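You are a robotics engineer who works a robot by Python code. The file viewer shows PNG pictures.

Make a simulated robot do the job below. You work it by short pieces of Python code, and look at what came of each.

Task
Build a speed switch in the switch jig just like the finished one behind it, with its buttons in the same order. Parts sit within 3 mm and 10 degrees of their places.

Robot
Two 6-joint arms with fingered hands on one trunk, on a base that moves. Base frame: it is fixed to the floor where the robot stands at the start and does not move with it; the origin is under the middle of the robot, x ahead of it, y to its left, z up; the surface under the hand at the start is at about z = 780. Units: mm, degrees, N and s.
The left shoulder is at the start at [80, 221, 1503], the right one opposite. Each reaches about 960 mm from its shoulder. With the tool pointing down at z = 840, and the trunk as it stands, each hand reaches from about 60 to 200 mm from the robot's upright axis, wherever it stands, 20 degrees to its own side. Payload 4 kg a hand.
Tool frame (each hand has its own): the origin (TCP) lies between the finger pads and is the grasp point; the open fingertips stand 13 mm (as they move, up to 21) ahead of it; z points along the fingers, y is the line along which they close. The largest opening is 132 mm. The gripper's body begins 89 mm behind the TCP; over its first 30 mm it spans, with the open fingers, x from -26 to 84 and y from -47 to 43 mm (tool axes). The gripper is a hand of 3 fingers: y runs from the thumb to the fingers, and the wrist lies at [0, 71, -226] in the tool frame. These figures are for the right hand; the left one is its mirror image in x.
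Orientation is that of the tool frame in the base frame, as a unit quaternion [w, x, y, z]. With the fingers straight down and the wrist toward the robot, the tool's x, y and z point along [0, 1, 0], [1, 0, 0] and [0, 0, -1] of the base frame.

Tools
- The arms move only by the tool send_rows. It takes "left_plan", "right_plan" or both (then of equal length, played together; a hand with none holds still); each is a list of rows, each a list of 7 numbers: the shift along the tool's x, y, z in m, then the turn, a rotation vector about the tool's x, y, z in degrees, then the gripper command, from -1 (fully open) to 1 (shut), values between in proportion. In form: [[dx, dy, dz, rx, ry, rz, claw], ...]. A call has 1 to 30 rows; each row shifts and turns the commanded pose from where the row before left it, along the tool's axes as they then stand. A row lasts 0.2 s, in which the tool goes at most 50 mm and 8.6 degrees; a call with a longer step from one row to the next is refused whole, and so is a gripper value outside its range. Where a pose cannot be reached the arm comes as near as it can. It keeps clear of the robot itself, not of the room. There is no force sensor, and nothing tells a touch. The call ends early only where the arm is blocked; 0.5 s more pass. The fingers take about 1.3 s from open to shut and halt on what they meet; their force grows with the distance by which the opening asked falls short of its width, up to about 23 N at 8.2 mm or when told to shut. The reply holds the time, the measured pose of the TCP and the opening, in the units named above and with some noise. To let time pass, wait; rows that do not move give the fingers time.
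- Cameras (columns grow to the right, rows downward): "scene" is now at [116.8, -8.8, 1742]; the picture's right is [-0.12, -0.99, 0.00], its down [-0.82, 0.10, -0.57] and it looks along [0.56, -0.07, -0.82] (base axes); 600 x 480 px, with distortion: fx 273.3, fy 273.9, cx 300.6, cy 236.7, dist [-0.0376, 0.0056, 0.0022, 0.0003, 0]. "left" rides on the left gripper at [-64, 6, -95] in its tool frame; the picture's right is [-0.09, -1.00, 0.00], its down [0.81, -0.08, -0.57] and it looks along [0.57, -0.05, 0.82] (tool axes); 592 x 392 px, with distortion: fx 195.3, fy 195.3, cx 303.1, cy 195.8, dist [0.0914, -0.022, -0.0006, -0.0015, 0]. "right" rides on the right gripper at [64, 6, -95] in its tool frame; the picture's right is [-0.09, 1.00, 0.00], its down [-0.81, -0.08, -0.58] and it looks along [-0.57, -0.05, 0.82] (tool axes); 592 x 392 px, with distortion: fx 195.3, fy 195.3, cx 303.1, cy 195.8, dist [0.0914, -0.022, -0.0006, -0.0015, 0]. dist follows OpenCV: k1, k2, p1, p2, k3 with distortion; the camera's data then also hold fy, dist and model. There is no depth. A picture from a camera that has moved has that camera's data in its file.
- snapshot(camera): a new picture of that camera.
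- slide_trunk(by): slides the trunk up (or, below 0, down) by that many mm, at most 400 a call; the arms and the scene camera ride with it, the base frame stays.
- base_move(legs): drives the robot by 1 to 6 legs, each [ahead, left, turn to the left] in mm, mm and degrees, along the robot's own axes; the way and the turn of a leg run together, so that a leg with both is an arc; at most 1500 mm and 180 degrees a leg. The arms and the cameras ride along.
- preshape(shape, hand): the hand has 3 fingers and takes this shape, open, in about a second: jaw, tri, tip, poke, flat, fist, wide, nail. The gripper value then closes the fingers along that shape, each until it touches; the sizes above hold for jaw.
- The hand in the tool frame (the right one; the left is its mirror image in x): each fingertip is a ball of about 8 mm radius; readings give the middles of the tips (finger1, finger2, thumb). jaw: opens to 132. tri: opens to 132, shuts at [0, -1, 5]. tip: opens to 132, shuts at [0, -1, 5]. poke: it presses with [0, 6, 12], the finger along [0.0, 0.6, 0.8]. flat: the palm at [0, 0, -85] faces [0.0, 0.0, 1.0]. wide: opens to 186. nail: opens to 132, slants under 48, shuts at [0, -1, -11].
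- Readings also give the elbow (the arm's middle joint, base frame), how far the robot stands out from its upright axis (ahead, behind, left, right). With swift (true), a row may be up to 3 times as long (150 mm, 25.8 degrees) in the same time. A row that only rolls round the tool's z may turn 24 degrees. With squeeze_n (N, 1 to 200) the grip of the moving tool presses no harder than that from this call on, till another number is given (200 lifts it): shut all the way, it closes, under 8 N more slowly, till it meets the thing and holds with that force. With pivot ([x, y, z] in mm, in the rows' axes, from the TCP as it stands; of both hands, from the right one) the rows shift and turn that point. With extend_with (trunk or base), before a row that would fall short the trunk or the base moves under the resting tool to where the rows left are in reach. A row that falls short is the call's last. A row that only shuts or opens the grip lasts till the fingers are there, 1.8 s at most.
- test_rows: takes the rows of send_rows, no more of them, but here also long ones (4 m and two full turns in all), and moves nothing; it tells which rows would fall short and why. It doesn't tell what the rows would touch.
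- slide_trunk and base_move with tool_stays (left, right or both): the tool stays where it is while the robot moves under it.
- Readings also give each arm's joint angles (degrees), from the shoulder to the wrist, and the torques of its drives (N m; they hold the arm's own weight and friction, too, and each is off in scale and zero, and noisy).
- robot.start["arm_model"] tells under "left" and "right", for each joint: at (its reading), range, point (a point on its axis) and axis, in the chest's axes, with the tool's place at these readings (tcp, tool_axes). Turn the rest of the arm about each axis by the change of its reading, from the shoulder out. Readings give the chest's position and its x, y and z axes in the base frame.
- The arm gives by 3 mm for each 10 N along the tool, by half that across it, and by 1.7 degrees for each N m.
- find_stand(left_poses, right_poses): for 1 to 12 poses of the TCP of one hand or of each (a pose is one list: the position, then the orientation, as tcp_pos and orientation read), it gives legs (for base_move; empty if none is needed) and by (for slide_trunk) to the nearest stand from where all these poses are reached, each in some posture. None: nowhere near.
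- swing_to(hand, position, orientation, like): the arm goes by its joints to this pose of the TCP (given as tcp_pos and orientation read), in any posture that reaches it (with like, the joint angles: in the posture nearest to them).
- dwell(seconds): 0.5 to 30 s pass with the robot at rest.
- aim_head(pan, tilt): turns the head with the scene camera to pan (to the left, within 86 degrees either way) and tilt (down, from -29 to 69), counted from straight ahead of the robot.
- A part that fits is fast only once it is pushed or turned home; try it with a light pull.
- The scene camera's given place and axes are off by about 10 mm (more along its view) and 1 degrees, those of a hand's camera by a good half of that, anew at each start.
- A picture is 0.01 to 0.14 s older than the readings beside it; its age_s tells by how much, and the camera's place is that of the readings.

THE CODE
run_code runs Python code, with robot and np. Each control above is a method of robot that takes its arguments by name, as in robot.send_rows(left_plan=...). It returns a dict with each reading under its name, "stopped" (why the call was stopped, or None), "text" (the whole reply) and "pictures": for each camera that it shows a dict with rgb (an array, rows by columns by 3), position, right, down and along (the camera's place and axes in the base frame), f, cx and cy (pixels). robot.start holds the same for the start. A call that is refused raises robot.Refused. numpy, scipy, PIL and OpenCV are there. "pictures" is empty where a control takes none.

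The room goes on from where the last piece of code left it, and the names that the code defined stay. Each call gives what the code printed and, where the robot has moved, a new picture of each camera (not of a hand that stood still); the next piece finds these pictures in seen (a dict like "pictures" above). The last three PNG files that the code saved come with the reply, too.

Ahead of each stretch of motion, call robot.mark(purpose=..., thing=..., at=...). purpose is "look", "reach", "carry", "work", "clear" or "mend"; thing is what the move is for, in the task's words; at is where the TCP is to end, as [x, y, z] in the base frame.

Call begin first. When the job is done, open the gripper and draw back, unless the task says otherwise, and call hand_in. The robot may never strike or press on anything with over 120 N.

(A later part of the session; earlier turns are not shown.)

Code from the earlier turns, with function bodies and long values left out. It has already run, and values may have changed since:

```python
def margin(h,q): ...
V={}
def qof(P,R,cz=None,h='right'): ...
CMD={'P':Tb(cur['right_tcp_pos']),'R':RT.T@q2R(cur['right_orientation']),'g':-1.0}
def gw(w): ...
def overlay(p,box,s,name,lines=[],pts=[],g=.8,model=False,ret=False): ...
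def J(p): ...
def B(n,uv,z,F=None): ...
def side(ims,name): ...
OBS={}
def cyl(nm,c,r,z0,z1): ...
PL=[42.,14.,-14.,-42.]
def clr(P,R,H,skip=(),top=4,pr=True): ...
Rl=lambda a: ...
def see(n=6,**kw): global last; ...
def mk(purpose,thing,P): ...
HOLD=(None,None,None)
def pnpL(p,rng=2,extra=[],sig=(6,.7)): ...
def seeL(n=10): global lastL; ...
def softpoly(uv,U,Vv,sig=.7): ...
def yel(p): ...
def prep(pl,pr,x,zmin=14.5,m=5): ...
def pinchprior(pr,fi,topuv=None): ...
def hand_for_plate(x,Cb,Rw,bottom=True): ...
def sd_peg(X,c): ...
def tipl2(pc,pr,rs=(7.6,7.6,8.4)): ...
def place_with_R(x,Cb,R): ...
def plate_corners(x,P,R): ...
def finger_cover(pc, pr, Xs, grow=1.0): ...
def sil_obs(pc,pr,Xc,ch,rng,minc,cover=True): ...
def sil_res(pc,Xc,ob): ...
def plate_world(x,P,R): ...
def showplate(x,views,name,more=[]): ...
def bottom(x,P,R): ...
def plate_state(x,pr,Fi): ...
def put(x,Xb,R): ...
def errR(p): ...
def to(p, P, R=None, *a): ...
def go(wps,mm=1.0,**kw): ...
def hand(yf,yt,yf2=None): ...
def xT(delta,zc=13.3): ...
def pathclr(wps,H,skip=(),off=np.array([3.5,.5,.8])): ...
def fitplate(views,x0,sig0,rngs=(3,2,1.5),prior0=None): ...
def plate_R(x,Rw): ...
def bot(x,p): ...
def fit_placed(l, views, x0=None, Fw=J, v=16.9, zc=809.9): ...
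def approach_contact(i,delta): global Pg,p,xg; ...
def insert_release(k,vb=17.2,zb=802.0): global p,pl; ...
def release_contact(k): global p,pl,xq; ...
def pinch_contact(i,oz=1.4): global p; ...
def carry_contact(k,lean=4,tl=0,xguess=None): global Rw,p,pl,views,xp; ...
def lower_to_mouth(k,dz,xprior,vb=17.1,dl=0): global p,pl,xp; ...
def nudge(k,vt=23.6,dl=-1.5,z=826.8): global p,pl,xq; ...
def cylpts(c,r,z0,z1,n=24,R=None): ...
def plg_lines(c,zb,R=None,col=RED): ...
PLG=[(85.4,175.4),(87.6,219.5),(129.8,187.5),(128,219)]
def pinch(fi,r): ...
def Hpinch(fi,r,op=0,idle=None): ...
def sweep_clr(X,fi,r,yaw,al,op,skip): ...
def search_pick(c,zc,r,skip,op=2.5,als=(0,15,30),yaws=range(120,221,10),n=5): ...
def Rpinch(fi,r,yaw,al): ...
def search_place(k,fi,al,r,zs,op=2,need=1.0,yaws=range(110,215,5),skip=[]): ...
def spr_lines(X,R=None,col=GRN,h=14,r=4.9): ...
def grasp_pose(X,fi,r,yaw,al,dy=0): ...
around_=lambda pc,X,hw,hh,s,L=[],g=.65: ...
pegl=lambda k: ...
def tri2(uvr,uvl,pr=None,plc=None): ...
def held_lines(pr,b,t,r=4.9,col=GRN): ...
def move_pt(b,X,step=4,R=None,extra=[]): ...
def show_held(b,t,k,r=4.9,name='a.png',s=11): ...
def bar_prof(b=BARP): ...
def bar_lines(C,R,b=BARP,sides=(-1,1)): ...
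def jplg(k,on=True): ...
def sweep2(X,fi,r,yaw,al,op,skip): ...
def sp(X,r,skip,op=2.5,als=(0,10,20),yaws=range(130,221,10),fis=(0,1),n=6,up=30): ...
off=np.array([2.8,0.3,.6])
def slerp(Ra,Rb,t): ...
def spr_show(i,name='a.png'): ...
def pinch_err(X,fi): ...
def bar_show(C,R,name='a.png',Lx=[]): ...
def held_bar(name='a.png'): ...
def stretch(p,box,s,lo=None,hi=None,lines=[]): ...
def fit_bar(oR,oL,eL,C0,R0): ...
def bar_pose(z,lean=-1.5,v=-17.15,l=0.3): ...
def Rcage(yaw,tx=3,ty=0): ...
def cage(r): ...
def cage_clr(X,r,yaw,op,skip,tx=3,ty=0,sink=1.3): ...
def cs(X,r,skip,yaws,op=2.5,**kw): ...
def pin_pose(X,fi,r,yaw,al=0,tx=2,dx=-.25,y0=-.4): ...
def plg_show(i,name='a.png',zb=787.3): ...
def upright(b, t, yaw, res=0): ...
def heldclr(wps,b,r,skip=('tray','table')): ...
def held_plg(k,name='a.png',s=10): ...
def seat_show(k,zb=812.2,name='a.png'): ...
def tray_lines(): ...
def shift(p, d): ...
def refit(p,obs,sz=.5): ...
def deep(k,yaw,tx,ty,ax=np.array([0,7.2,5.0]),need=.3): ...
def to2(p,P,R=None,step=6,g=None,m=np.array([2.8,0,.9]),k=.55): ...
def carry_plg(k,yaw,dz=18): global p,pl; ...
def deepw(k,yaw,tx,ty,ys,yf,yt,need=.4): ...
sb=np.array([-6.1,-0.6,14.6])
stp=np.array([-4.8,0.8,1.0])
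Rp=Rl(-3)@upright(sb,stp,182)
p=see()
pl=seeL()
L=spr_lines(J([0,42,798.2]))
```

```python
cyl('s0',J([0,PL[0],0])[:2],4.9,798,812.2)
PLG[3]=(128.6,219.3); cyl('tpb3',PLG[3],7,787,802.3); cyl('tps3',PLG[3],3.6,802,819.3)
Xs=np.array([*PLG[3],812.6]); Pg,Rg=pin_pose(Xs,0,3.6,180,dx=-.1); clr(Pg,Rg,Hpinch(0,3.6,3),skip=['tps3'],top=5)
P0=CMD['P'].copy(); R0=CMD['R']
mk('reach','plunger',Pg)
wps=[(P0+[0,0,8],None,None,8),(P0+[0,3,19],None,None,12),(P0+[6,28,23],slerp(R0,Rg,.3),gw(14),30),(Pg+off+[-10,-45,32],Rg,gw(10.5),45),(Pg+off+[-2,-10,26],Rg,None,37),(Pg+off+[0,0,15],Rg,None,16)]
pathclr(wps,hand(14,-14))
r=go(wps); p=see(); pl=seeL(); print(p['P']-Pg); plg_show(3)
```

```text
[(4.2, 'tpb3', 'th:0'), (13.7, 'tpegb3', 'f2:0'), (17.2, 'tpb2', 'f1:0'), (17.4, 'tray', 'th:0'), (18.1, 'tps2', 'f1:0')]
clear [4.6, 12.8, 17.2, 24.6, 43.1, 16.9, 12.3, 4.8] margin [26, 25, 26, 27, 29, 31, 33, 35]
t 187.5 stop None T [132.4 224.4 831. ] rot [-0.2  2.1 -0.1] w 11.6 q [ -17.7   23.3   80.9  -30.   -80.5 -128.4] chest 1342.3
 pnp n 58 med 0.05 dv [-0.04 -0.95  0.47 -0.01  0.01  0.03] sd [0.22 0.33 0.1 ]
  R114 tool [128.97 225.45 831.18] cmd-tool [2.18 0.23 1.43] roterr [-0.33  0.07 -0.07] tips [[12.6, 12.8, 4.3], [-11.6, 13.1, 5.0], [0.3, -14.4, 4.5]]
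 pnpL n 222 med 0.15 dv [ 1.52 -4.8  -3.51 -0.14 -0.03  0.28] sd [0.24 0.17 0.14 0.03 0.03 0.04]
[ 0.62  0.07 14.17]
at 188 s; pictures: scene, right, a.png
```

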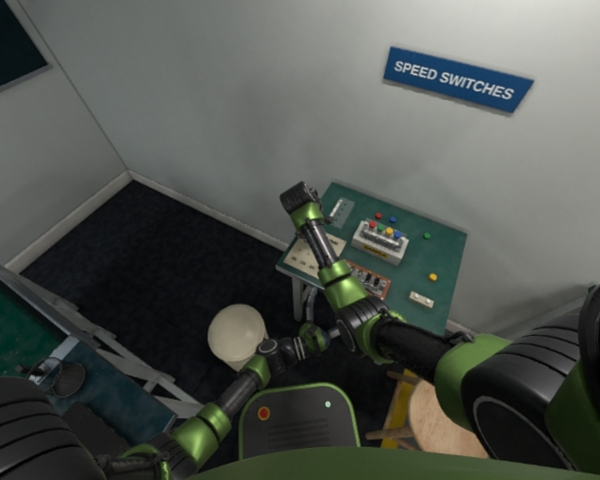

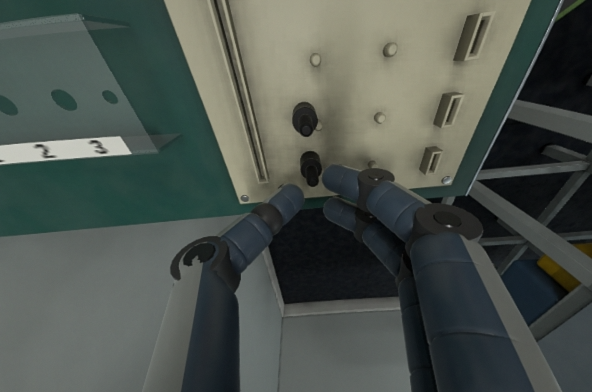

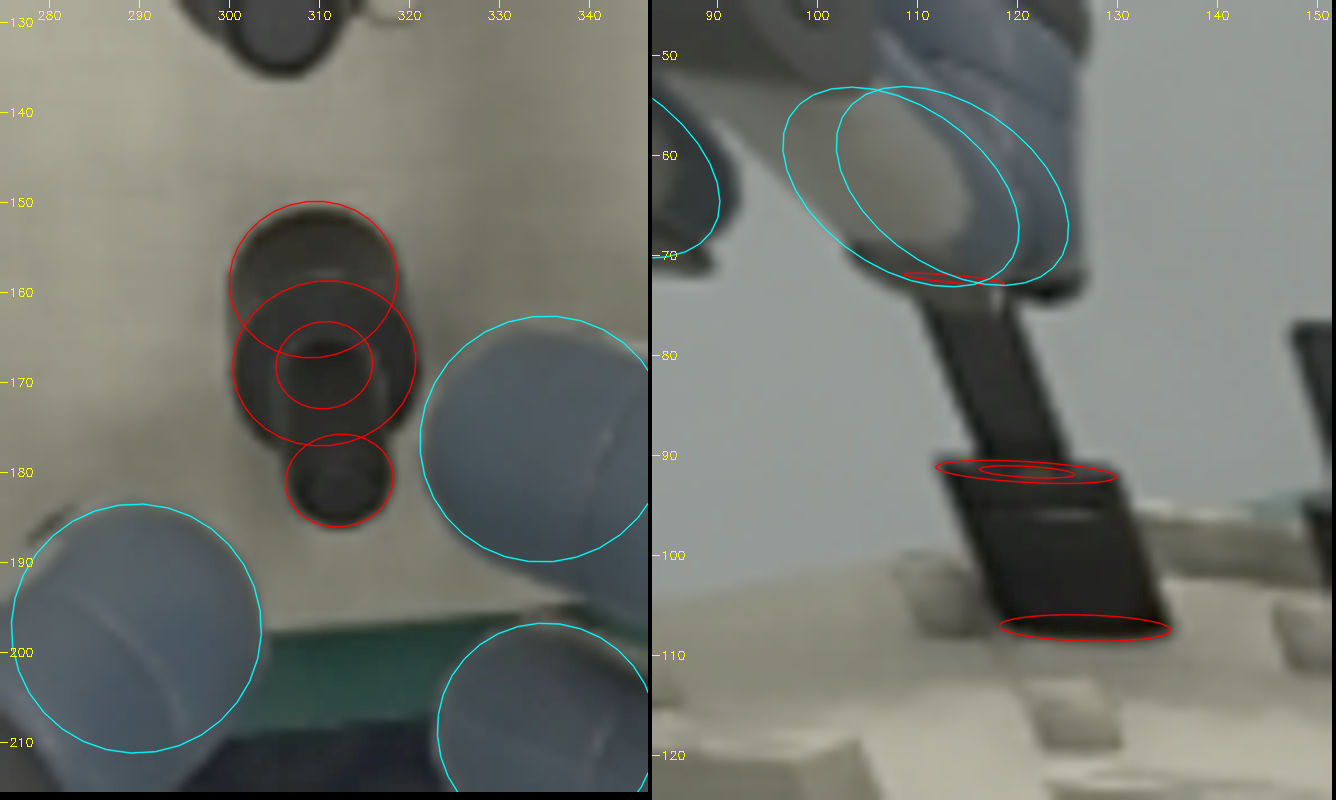

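```python
PLG[3]=(128.5,219.8); Xs=np.array([*PLG[3],812.6]); Pg,Rg=pin_pose(Xs,0,3.6,180,dx=-.1)
r=go([to2(p,Pg+[0,0,6],Rg,9,k=.4),to2(p,Pg,Rg,6,k=.4)]); p=see(); pl=seeL(); print(p['P']-Pg, 'stem in tool',p['R'].T@(Xs-p['P'])); plg_show(3)
```

```text
t 188.4 stop None T [131.4 224.5 817.3] rot [-0.2  2.1 -0.1] w 11.6 q [ -17.8   23.    79.   -30.2  -78.5 -127.2] chest 1342.3
 pnp n 54 med 0.07 dv [-0.75 -0.47  0.58  0.03  0.03  0.05] sd [0.21 0.47 0.1 ]
  R115 tool [128.9  226.32 817.18] cmd-tool [ 1.79 -0.31  1.06] roterr [-0.57  0.17 -0.19] tips [[12.6, 12.8, 4.3], [-11.6, 13.1, 5.0], [0.3, -14.4, 4.5]]
 pnpL n 218 med 0.15 dv [ 1.45 -4.74 -3.6  -0.14 -0.04  0.28] sd [0.24 0.17 0.15 0.03 0.03 0.04]
[0.64 0.45 0.16] stem in tool [6.51 0.21 4.61]
at 188 s; pictures: scene, right, a.png
```

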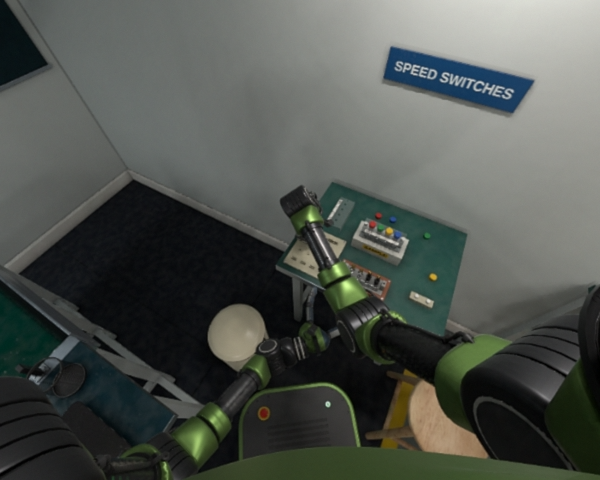

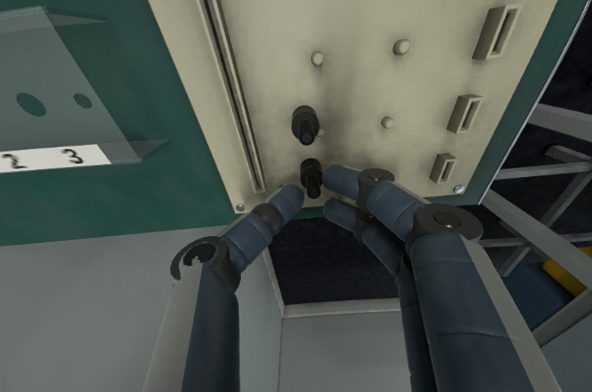

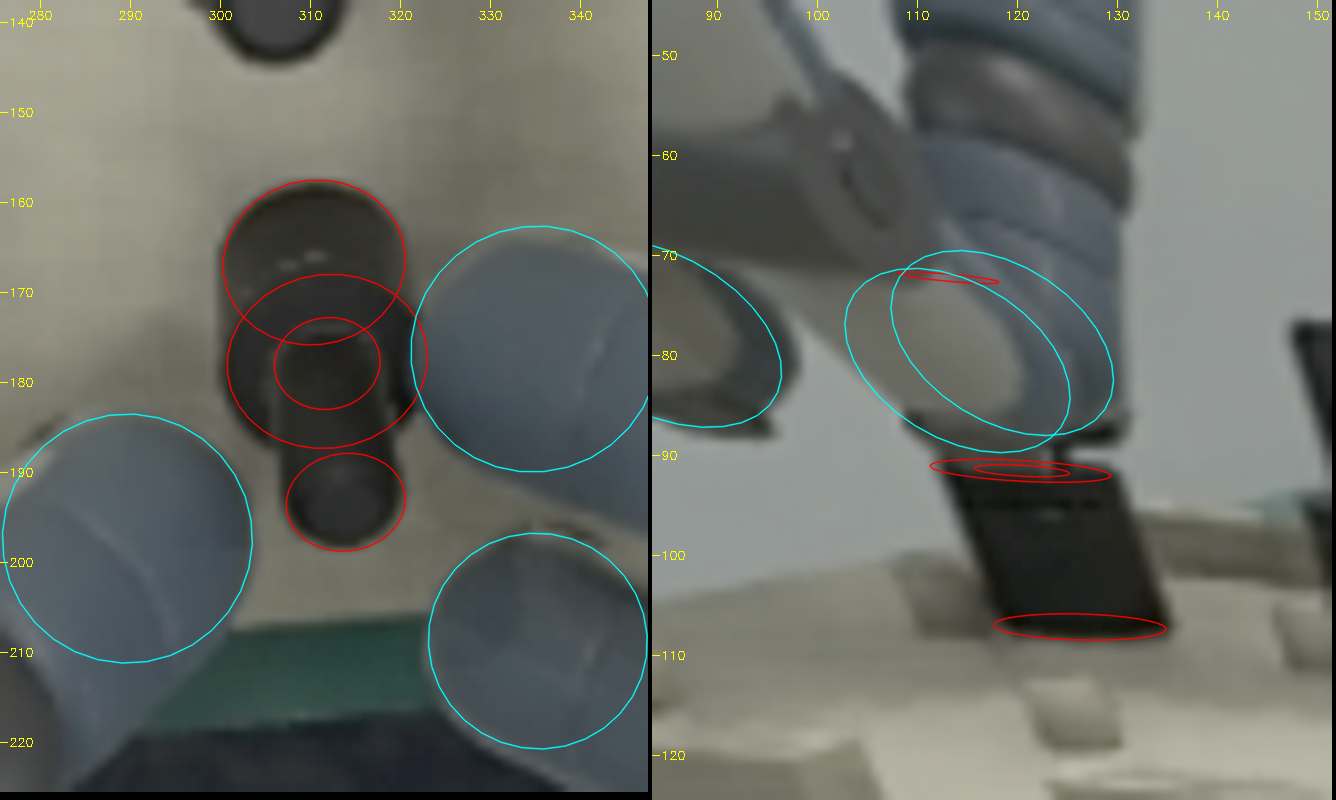

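```python
r=go([(None,None,gw(1.2))],squeeze_n=4); p=see(); pl=seeL(); plg_show(3)
pb=np.array([4.8,-1.5,29.3]); pt=np.array([6.1,1.5,-2.5]); held_plg(1,'b.png')
```

```text
t 189.5 stop None T [131.4 224.4 817.2] rot [-0.1  2.  -0.1] w 0.8 q [ -17.8   23.    79.   -30.2  -78.5 -127.2] chest 1342.2
 pnp n 54 med 0.06 dv [-0.71 -0.38  0.39  0.03  0.02  0.05] sd [0.21 0.55 0.1 ]
  R116 tool [128.85 226.39 816.9 ] cmd-tool [ 1.83 -0.37  1.34] roterr [-0.57  0.17 -0.19] tips [[11.9, 10.1, 5.6], [-11.5, 4.3, 4.5], [0.0, -6.4, 3.2]]
 pnpL n 220 med 0.14 dv [ 1.45 -4.7  -3.67 -0.15 -0.05  0.28] sd [0.24 0.17 0.15 0.03 0.03 0.04]
foot [ 50.53 223.93 787.58] lean [-3.3 -2.1]
at 189 s; pictures: scene, right, a.png, b.png
```

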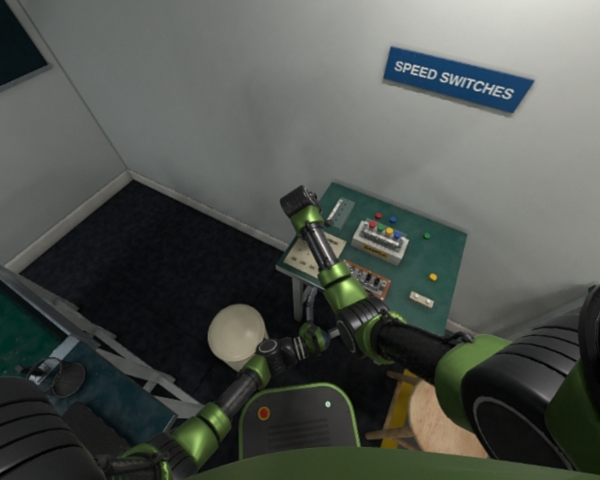

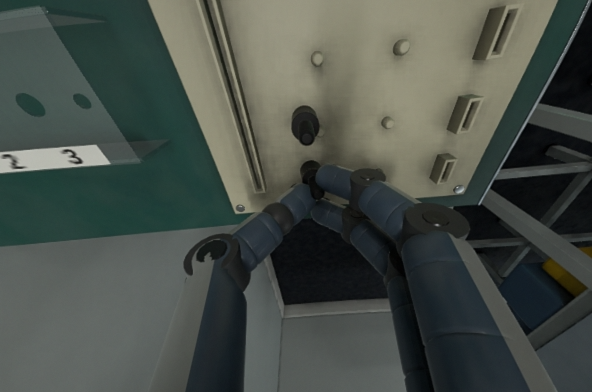

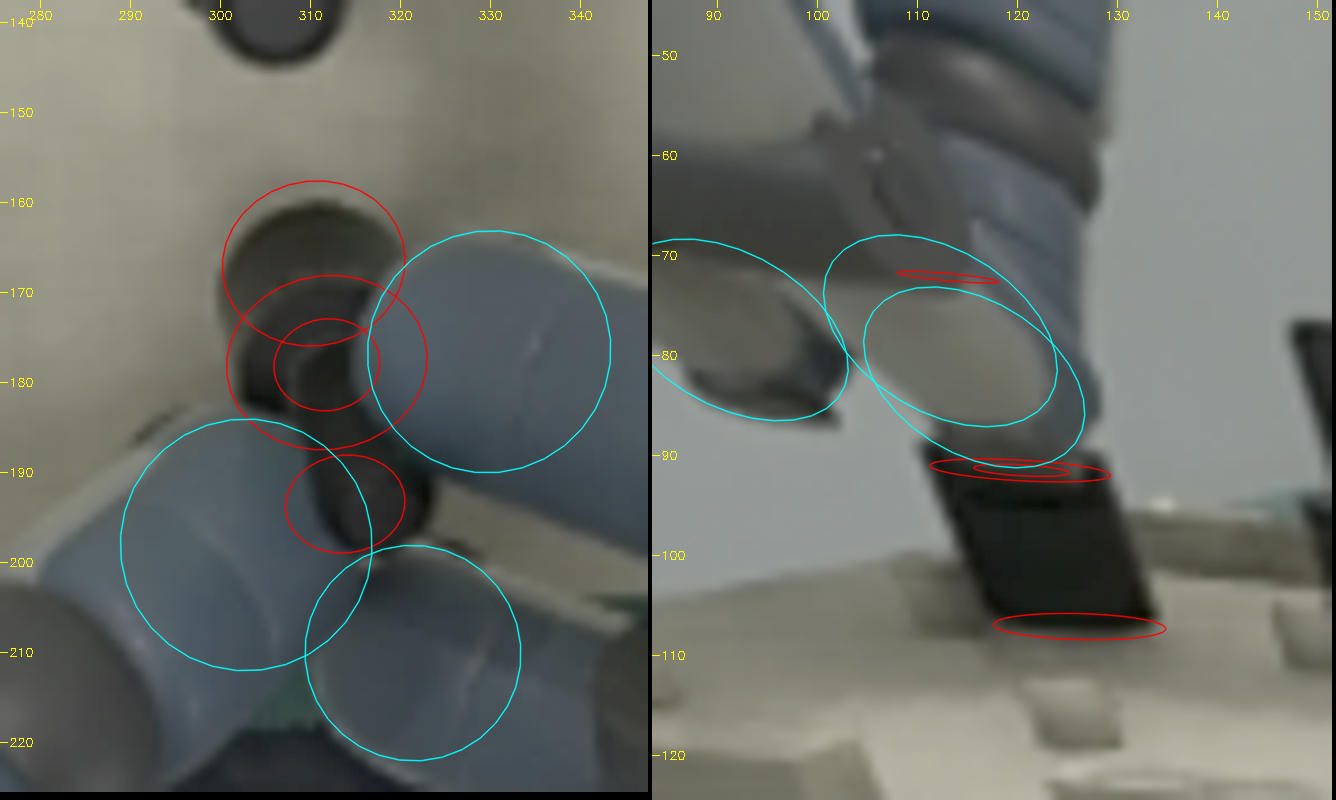

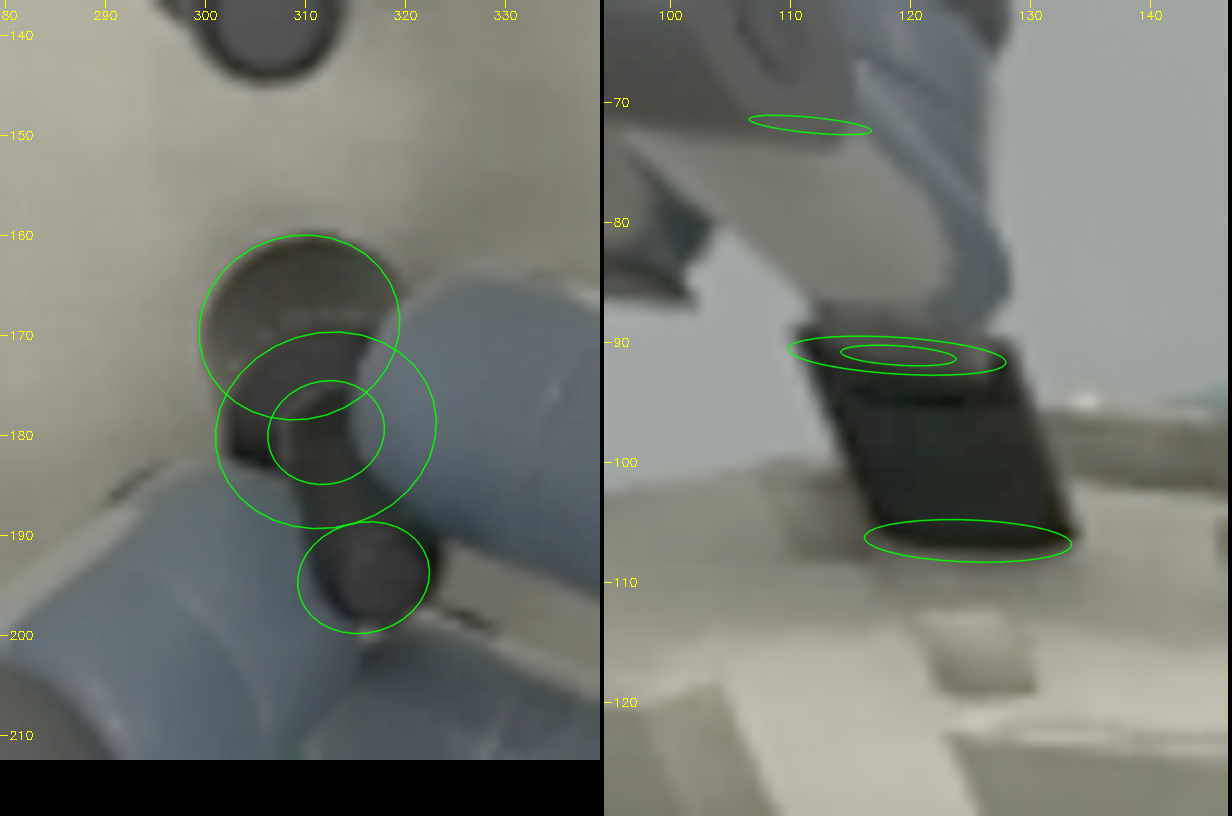

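```python
for k in ('tpb3','tps3'): OBS.pop(k)
pb=np.array([5.0,-1.0,28.9]); pt=np.array([6.6,2.2,-2.9])
wps=carry_plg(1,180)
r=go(wps); p=see(); pl=seeL(); held_plg(1)
```

```text
[ 78.62  18.47 841.57] [-0.1  -0.05 -0.99]
clear [17.3, 21.8, 34.4, 38.7, 46.2, 49.7, 31.0, 28.9, 26.0, 15.6] margin [36, 34, 31, 28, 26, 24, 23, 22, 23, 24]
held [2.7, 17.7, 21.1, 22.8, 37.5, 46.5, 15.3, 13.3, 16.4, 9.2]
t 192.1 stop None T [ 80.8  16.2 860.7] rot [-2.9  5.5 -0.2] w 0.0 q [  -3.2   -0.3  117.9  -22.5  -90.6 -148.3] chest 1342.3
 pnp n 207 med 0.08 dv [ 0.8  -0.13  1.1   0.06  0.02  0.02] sd [0.17 0.11 0.08]
  R117 tool [ 77.72  18.08 860.84] cmd-tool [ 3.69  0.69 -0.67] roterr [-0.   -0.12 -0.08] tips [[11.9, 10.1, 5.6], [-11.5, 4.3, 4.5], [-0.2, -6.9, 4.7]]
 pnpL n 219 med 0.12 dv [ 1.51 -4.88 -3.71 -0.13 -0.03  0.26] sd [0.23 0.16 0.14 0.02 0.03 0.04]
foot [ -0.84  13.6  832.27] lean [-0.1  0. ]
at 192 s; pictures: scene, right, a.png
```

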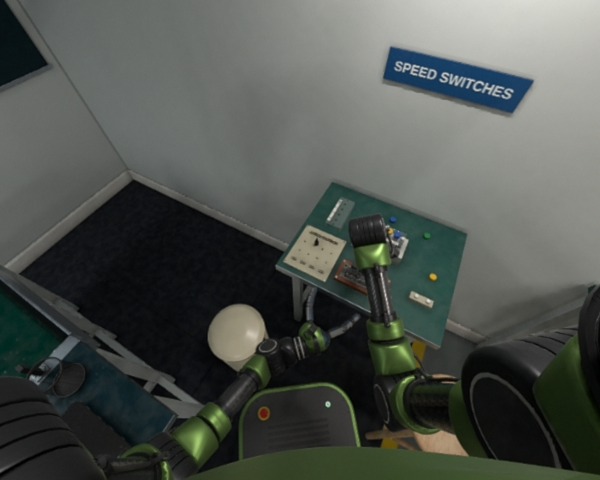

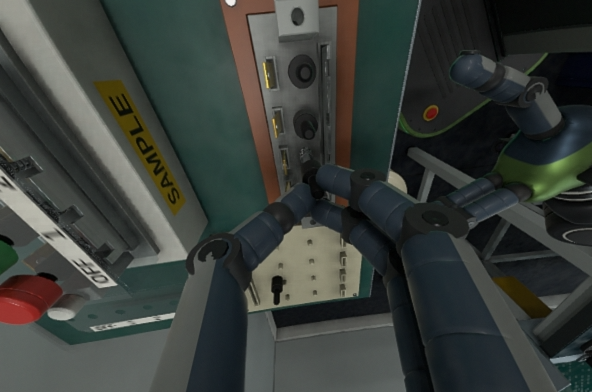

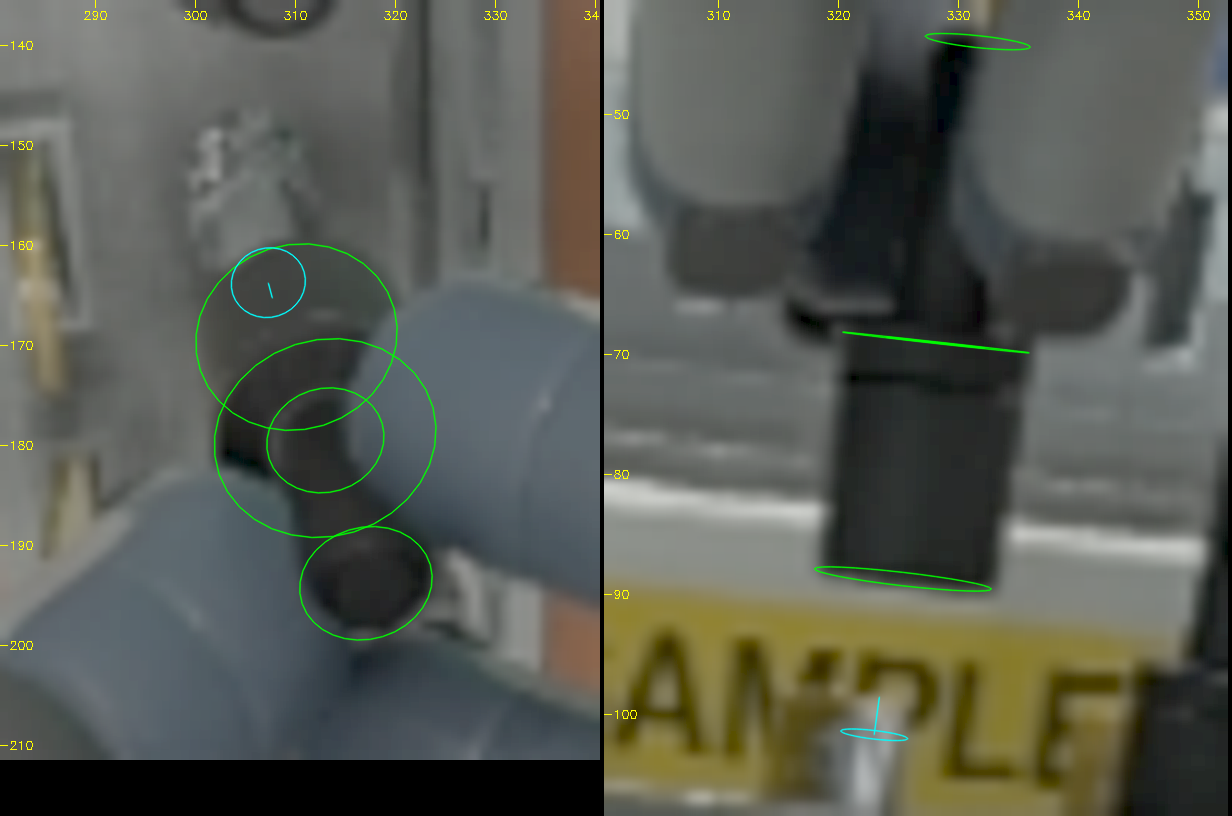

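```python
pb=np.array([5.3,-1.0,29.1]); pt=np.array([6.7,2.2,-2.7])
m=np.array([2.4,.4,.4])
r=go([to2(p,J([0,14,825.5])-p['R']@pb,p['R'],7,m=m,k=.4),to2(p,J([0,14,819.3])-p['R']@pb,p['R'],3.2,m=m,k=.4)]); p=see(); pl=seeL(); held_plg(1)
```

```text
t 193.2 stop None T [ 80.3  17.3 848.6] rot [-2.9  5.7 -0.2] w 0.0 q [  -3.2   -0.8  116.1  -22.5  -88.5 -147.5] chest 1343.5
 pnp n 197 med 0.1 dv [-1.13  0.16 -0.03 -0.04  0.    0.01] sd [0.16 0.11 0.07]
  R118 tool [ 79.11  18.47 847.32] cmd-tool [2.66 0.88 0.5 ] roterr [-0.1   0.05 -0.12] tips [[11.9, 10.1, 5.6], [-11.5, 4.3, 4.5], [-0.2, -6.9, 4.7]]
 pnpL n 209 med 0.14 dv [ 1.53 -4.98 -3.66 -0.12 -0.02  0.26] sd [0.23 0.16 0.14 0.02 0.03 0.04]
foot [  0.43  13.65 818.58] lean [0.1 0.5]
at 193 s; pictures: scene, right, a.png
```

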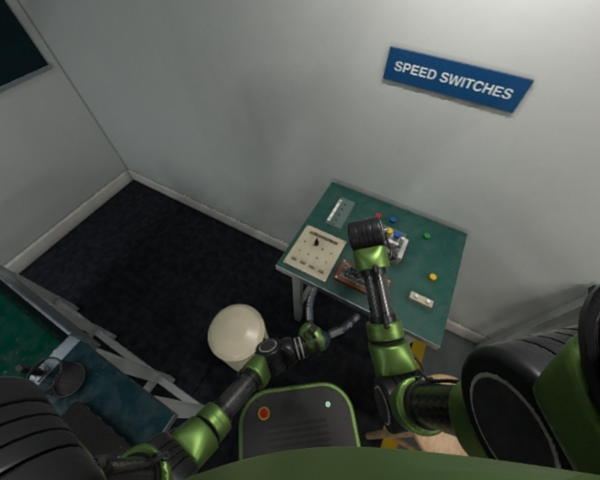

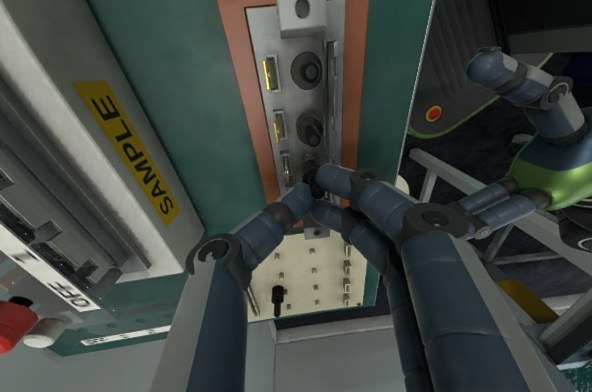

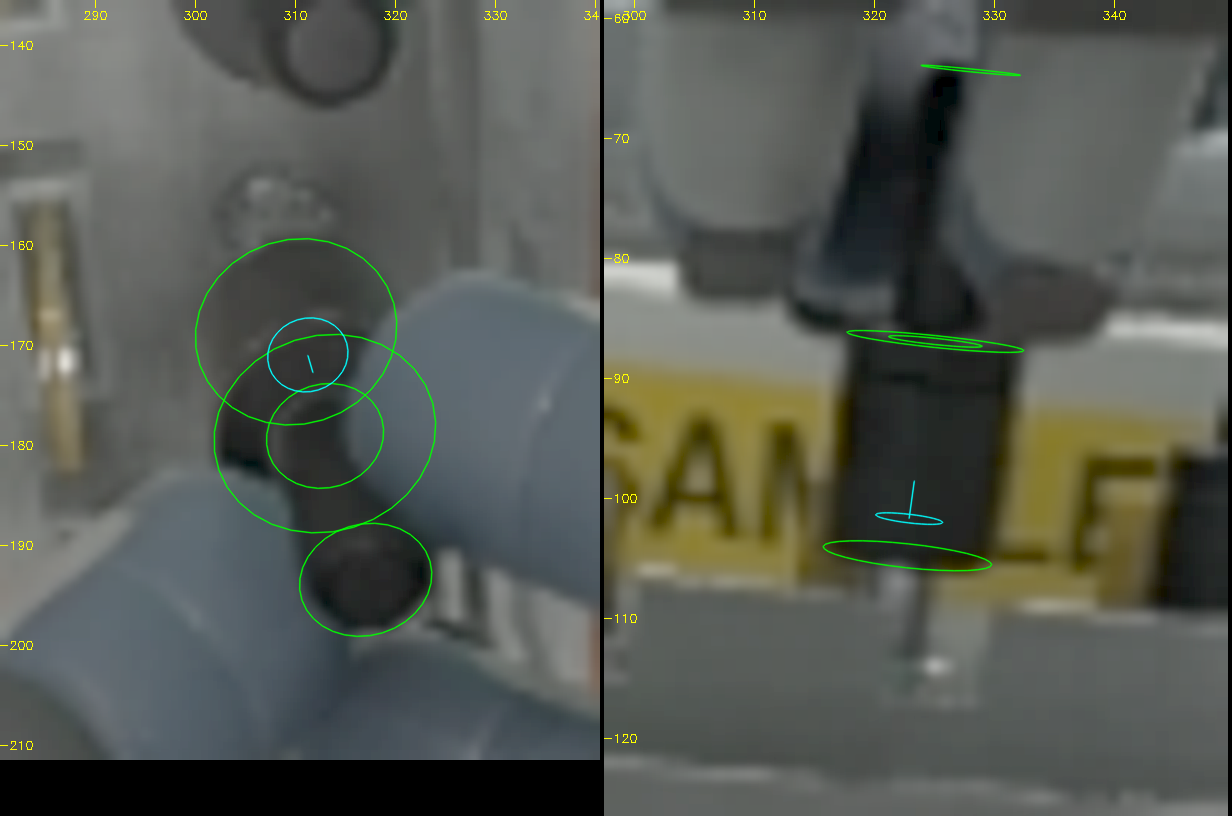

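```python
P=J([0.1,14.1,813.8])-p['R']@pb
r=go([to(p,P,p['R'],2.6)]); mk('clear','plunger',CMD['P']+[0,0,20]); r=go([(None,None,gw(8))]); p=see(); pl=seeL(); seat_show(1); jplg(1)
for al in (0,6,10):
    Pg,Rg=pin_pose([*PLG[2],813],0,3.6,180,al=al)
    b=Rg.T@(np.array([*PLG[2],787.3])-Pg)+[-1.2,-1,-1]; t=Rg.T@(np.array([*PLG[2],819.3])-Pg)+[.2,1.8,-1]
    for yaw in (170,180):
        Rp=upright(b,t,yaw); Pp=J([0,42,814])-Rp@b; print(al,yaw,round(margin('right',qof(Pp+[0,0,30],Rp))),end=' '); clr(Pp,Rp,np.r_[hand(9.5,-8.5,4.3),hand(13,-13)][:81],skip=['peg0','s0'],top=3)
```

```text
t 194.0 stop None T [ 81.2  18.  841.5] rot [-2.9  5.5 -0.2] w 0.0 q [  -3.3   -1.   115.5  -22.6  -87.8 -147.1] chest 1343.5
t 195.2 stop None T [ 81.   18.1 841.4] rot [-2.9  5.5 -0.2] w 9.8 q [  -3.3   -1.   115.5  -22.6  -87.8 -147. ] chest 1343.5
 pnp n 205 med 0.1 dv [ 0.27 -0.21 -0.19 -0.06 -0.01  0.03] sd [0.15 0.11 0.07]
  R119 tool [ 78.48  19.06 842.56] cmd-tool [2.95 0.74 0.48] roterr [-0.08 -0.07 -0.1 ] tips [[11.8, 11.7, 4.6], [-12.1, 11.8, 5.1], [0.3, -13.1, 3.6]]
 pnpL n 210 med 0.13 dv [ 1.57 -5.   -3.62 -0.11 -0.01  0.27] sd [0.23 0.16 0.14 0.02 0.03 0.04]
0 170 17 [(1.2, 'post1', 'f2:0'), (8.2, 'c0', 'th:0'), (13.8, 'jps1', 'f1:0')]
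0 180 21 [(1.2, 'post1', 'f2:0'), (8.5, 'c0', 'th:0'), (12.0, 'jps1', 'f1:0')]
6 170 19 [(3.0, 'post1', 'f2:0'), (8.3, 'c0', 'th:0'), (13.9, 'jps1', 'f1:0')]
6 180 21 [(3.0, 'post1', 'f2:0'), (8.6, 'c0', 'th:0'), (12.1, 'jps1', 'f1:0')]
10 170 19 [(4.2, 'post1', 'f2:0'), (8.3, 'c0', 'th:0'), (14.0, 'jps1', 'f1:0')]
10 180 22 [(3.9, 'post1', 'th:0'), (8.7, 'c0', 'th:0'), (12.1, 'jps1', 'f1:0')]
at 195 s; pictures: scene, right, a.png
```

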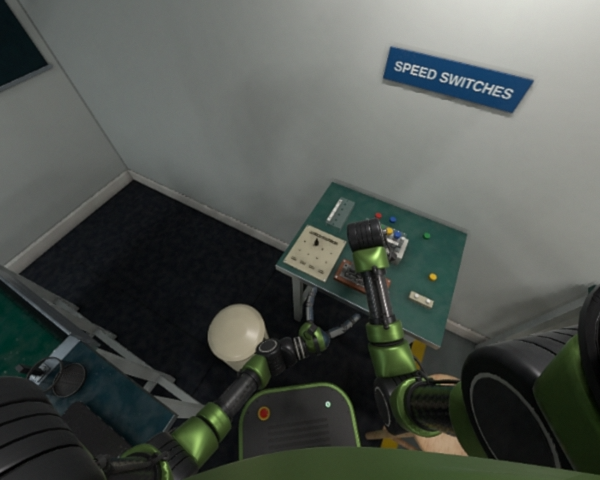

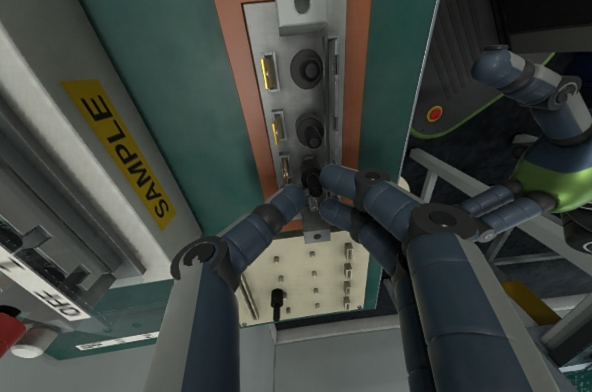

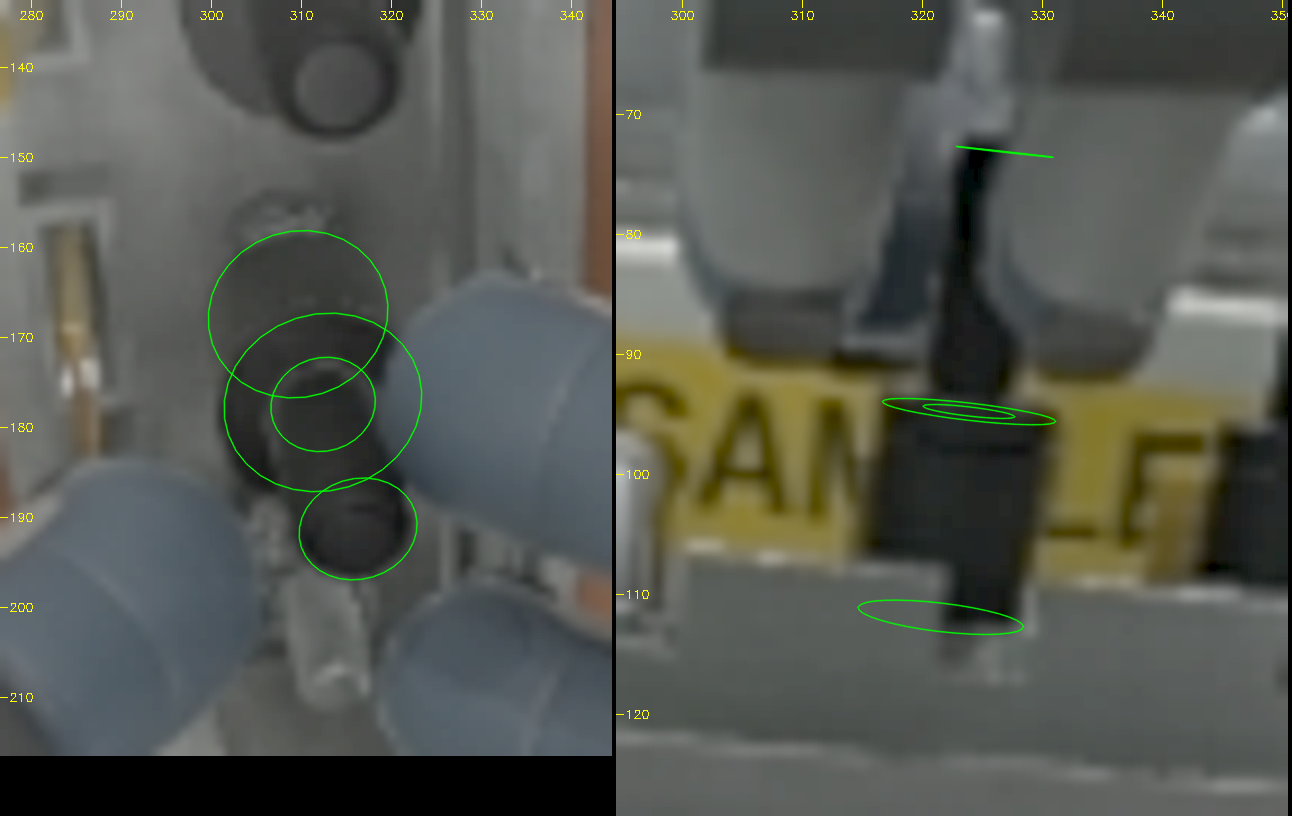

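```python
PLG[2]=(130,187.6)
Xs=np.array([*PLG[2],813]); Pg,Rg=pin_pose(Xs,0,3.6,180,al=5,dx=-.1); clr(Pg,Rg,Hpinch(0,3.6,3),skip=['tps2'],top=5)
P0=CMD['P'].copy(); R0=CMD['R']
mk('reach','plunger',Pg)
wps=[(P0+[0,0,8],None,None,8),(P0+[0,2,19],None,None,12),(P0+[6,28,21],slerp(R0,Rg,.3),gw(14),30),(Pg+off+[-10,-42,34],Rg,gw(10.5),45),(Pg+off+[-2,-10,26],Rg,None,37),(Pg+off+[0,0,15],Rg,None,16)]
pathclr(wps,hand(12.5,-13))
r=go(wps); p=see(); pl=seeL(); print(p['P']-Pg); plg_show(2)
```

```text
[(4.6, 'tpb2', 'th:0'), (15.2, 'tpegb2', 'f1:0'), (17.7, 'tray', 'th:0'), (18.4, 'tbrim', 'th:0'), (20.2, 'tpegb1', 'f1:0')]
clear [1.8, 8.8, 17.9, 18.7, 36.7, 34.0, 12.2, 4.4] margin [24, 24, 25, 27, 29, 31, 34, 36]
t 197.3 stop None T [132.2 190.6 832.7] rot [4.  4.5 0.2] w 9.8 q [ -13.1   18.2   89.1  -23.6  -80.2 -132.1] chest 1341.9
 pnp n 58 med 0.05 dv [-0.01 -0.32  0.31 -0.    0.01  0.04] sd [0.22 0.42 0.12]
  R120 tool [129.61 191.33 833.06] cmd-tool [3.15 2.3  0.4 ] roterr [-0.18  0.02  0.17] tips [[12.3, 14.4, 4.9], [-12.0, 13.5, 4.4], [-0.5, -14.5, 4.4]]
 pnpL n 218 med 0.11 dv [ 1.58 -4.85 -3.52 -0.11 -0.03  0.27] sd [0.24 0.17 0.14 0.03 0.03 0.04]
[-0.35 -2.   15.2 ]
at 197 s; pictures: scene, right, a.png
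```

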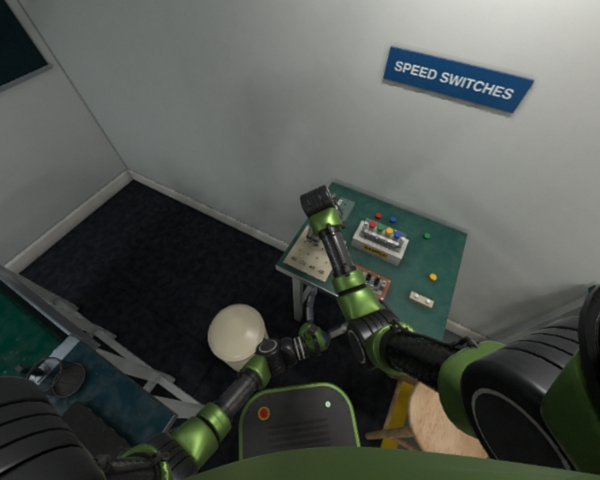

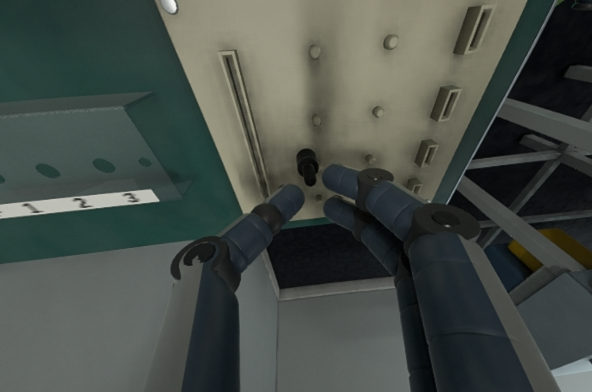

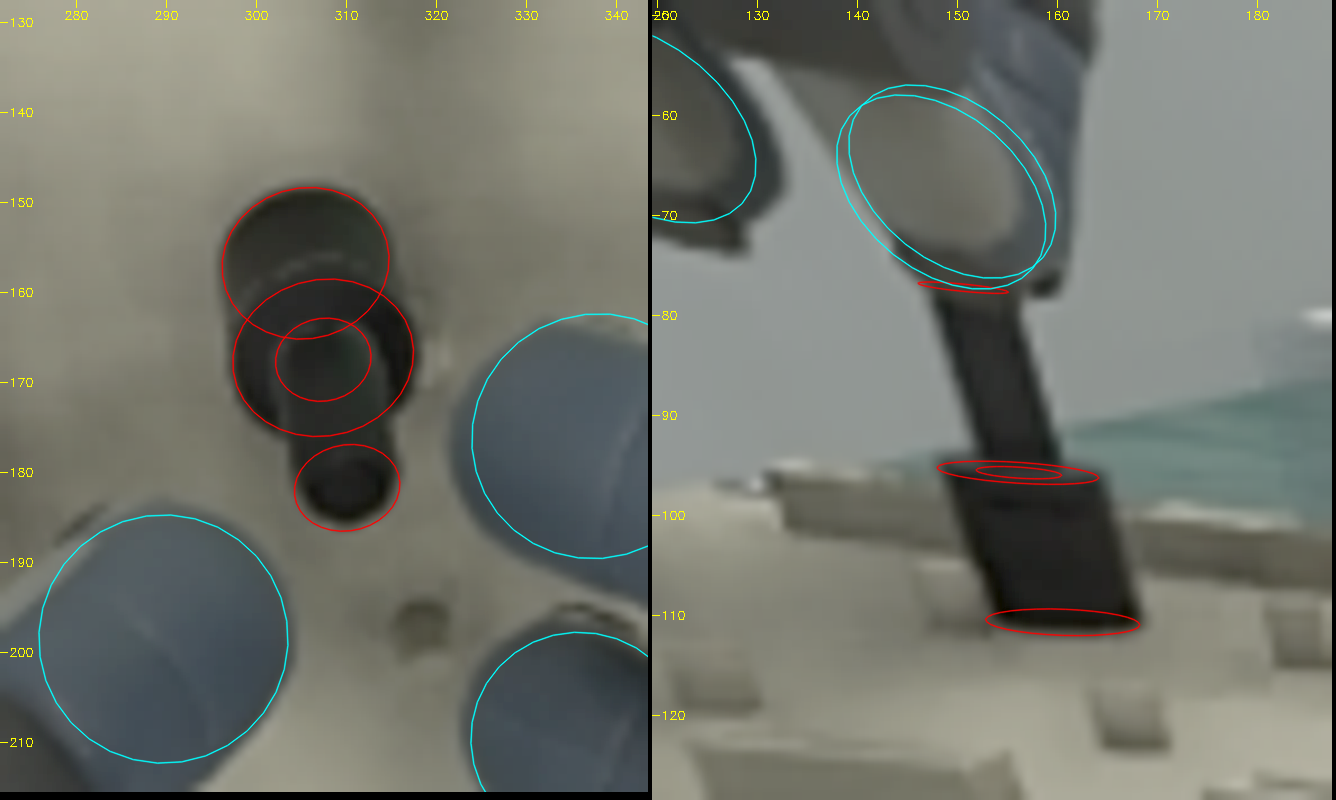

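```python
m=np.array([2.4,.3,.8])
r=go([to2(p,Pg+[0,0,8],Rg,8,k=.45,m=m),to2(p,Pg,Rg,4.5,k=.45,m=m)]); p=see(); pl=seeL(); print(p['P']-Pg, 'stem in tool',p['R'].T@(Xs-p['P'])); plg_show(2)
```

```text
t 198.5 stop None T [132.4 193.1 818.1] rot [ 4.2  4.4 -0.2] w 9.8 q [ -13.3   18.1   86.7  -24.   -78.1 -130.5] chest 1341.8
 pnp n 59 med 0.05 dv [-0.36  0.18 -0.52  0.04  0.    0.04] sd [0.21 0.34 0.11]
  R121 tool [130.06 193.95 817.91] cmd-tool [2.72 0.78 0.53] roterr [-0.37  0.2  -0.15] tips [[12.3, 14.4, 4.9], [-12.0, 13.5, 4.4], [-0.5, -14.5, 4.4]]
 pnpL n 217 med 0.12 dv [ 1.57 -4.84 -3.56 -0.1  -0.04  0.26] sd [0.24 0.17 0.14 0.03 0.03 0.04]
[0.1  0.62 0.05] stem in tool [ 6.68 -0.36  4.43]
at 199 s; pictures: scene, right, a.png
```

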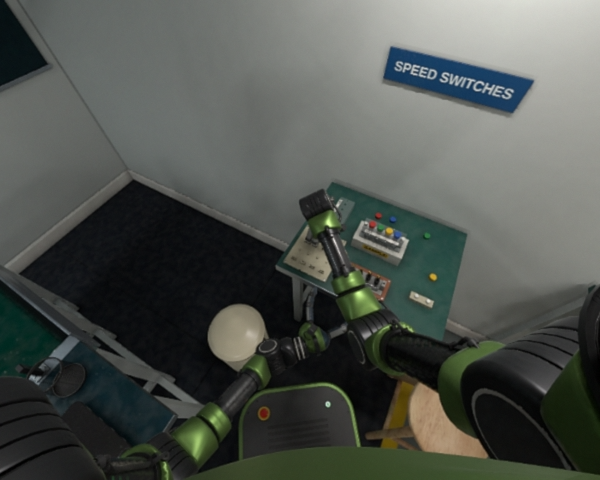

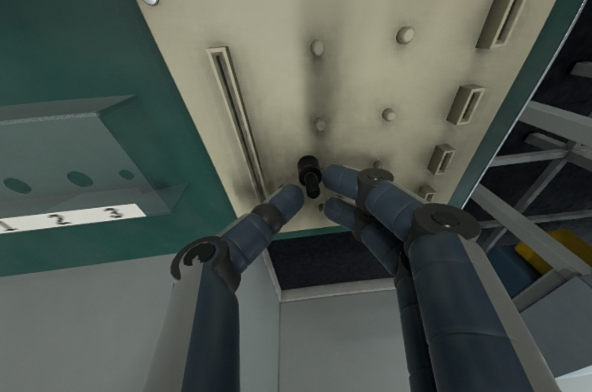

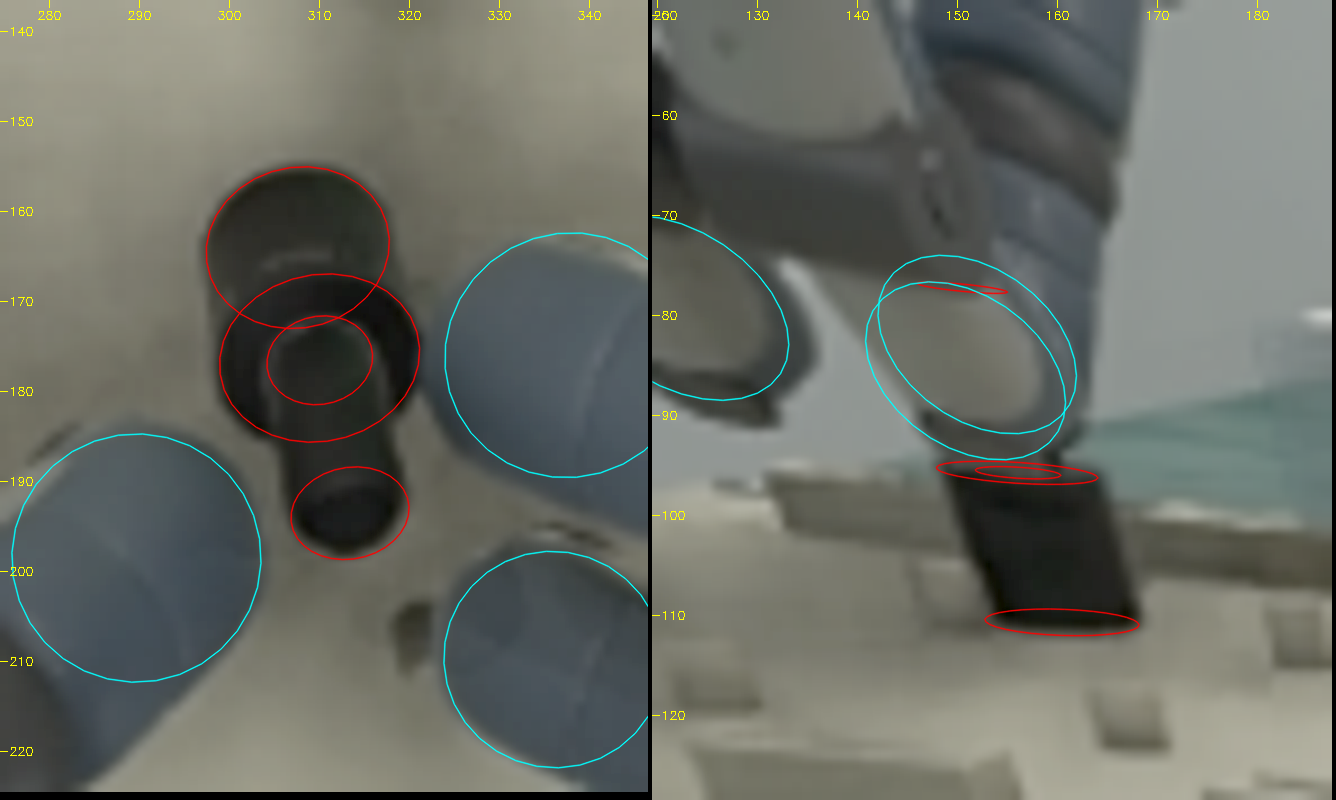

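```python
r=go([(CMD['P']+[0.2,-.7,-.2],None,None),HOLD,(None,None,gw(1.2))],squeeze_n=4); p=see(); pl=seeL()
pb=p['R'].T@(np.array([*PLG[2],787.3])-p['P'])+[-1.0,-.7,-1]; pt=p['R'].T@(np.array([*PLG[2],819.3])-p['P'])+[.2,1.8,-1]; print(pb,pt); held_plg(0)
```

```text
t 200.1 stop None T [133.1 192.2 815.8] rot [ 4.2  4.4 -0.2] w 0.4 q [ -13.2   18.    86.6  -24.   -78.  -130.5] chest 1341.8
 pnp n 57 med 0.05 dv [-0.46  0.45 -1.52  0.04 -0.01  0.01] sd [0.21 0.42 0.11]
  R122 tool [130.09 192.64 816.8 ] cmd-tool [2.89 1.39 1.45] roterr [-0.37  0.02 -0.12] tips [[11.5, 9.8, 5.6], [-11.7, 3.3, 3.9], [-0.2, -7.9, 3.8]]
 pnpL n 218 med 0.11 dv [ 1.59 -4.8  -3.6  -0.1  -0.05  0.25] sd [0.24 0.17 0.14 0.03 0.03 0.04]
[ 6.14 -2.96 27.97] [ 5.05  2.08 -3.84]
foot [ 52.36 191.   788.31] lean [-4.4 -2.1]
at 200 s; pictures: scene, right, a.png
```

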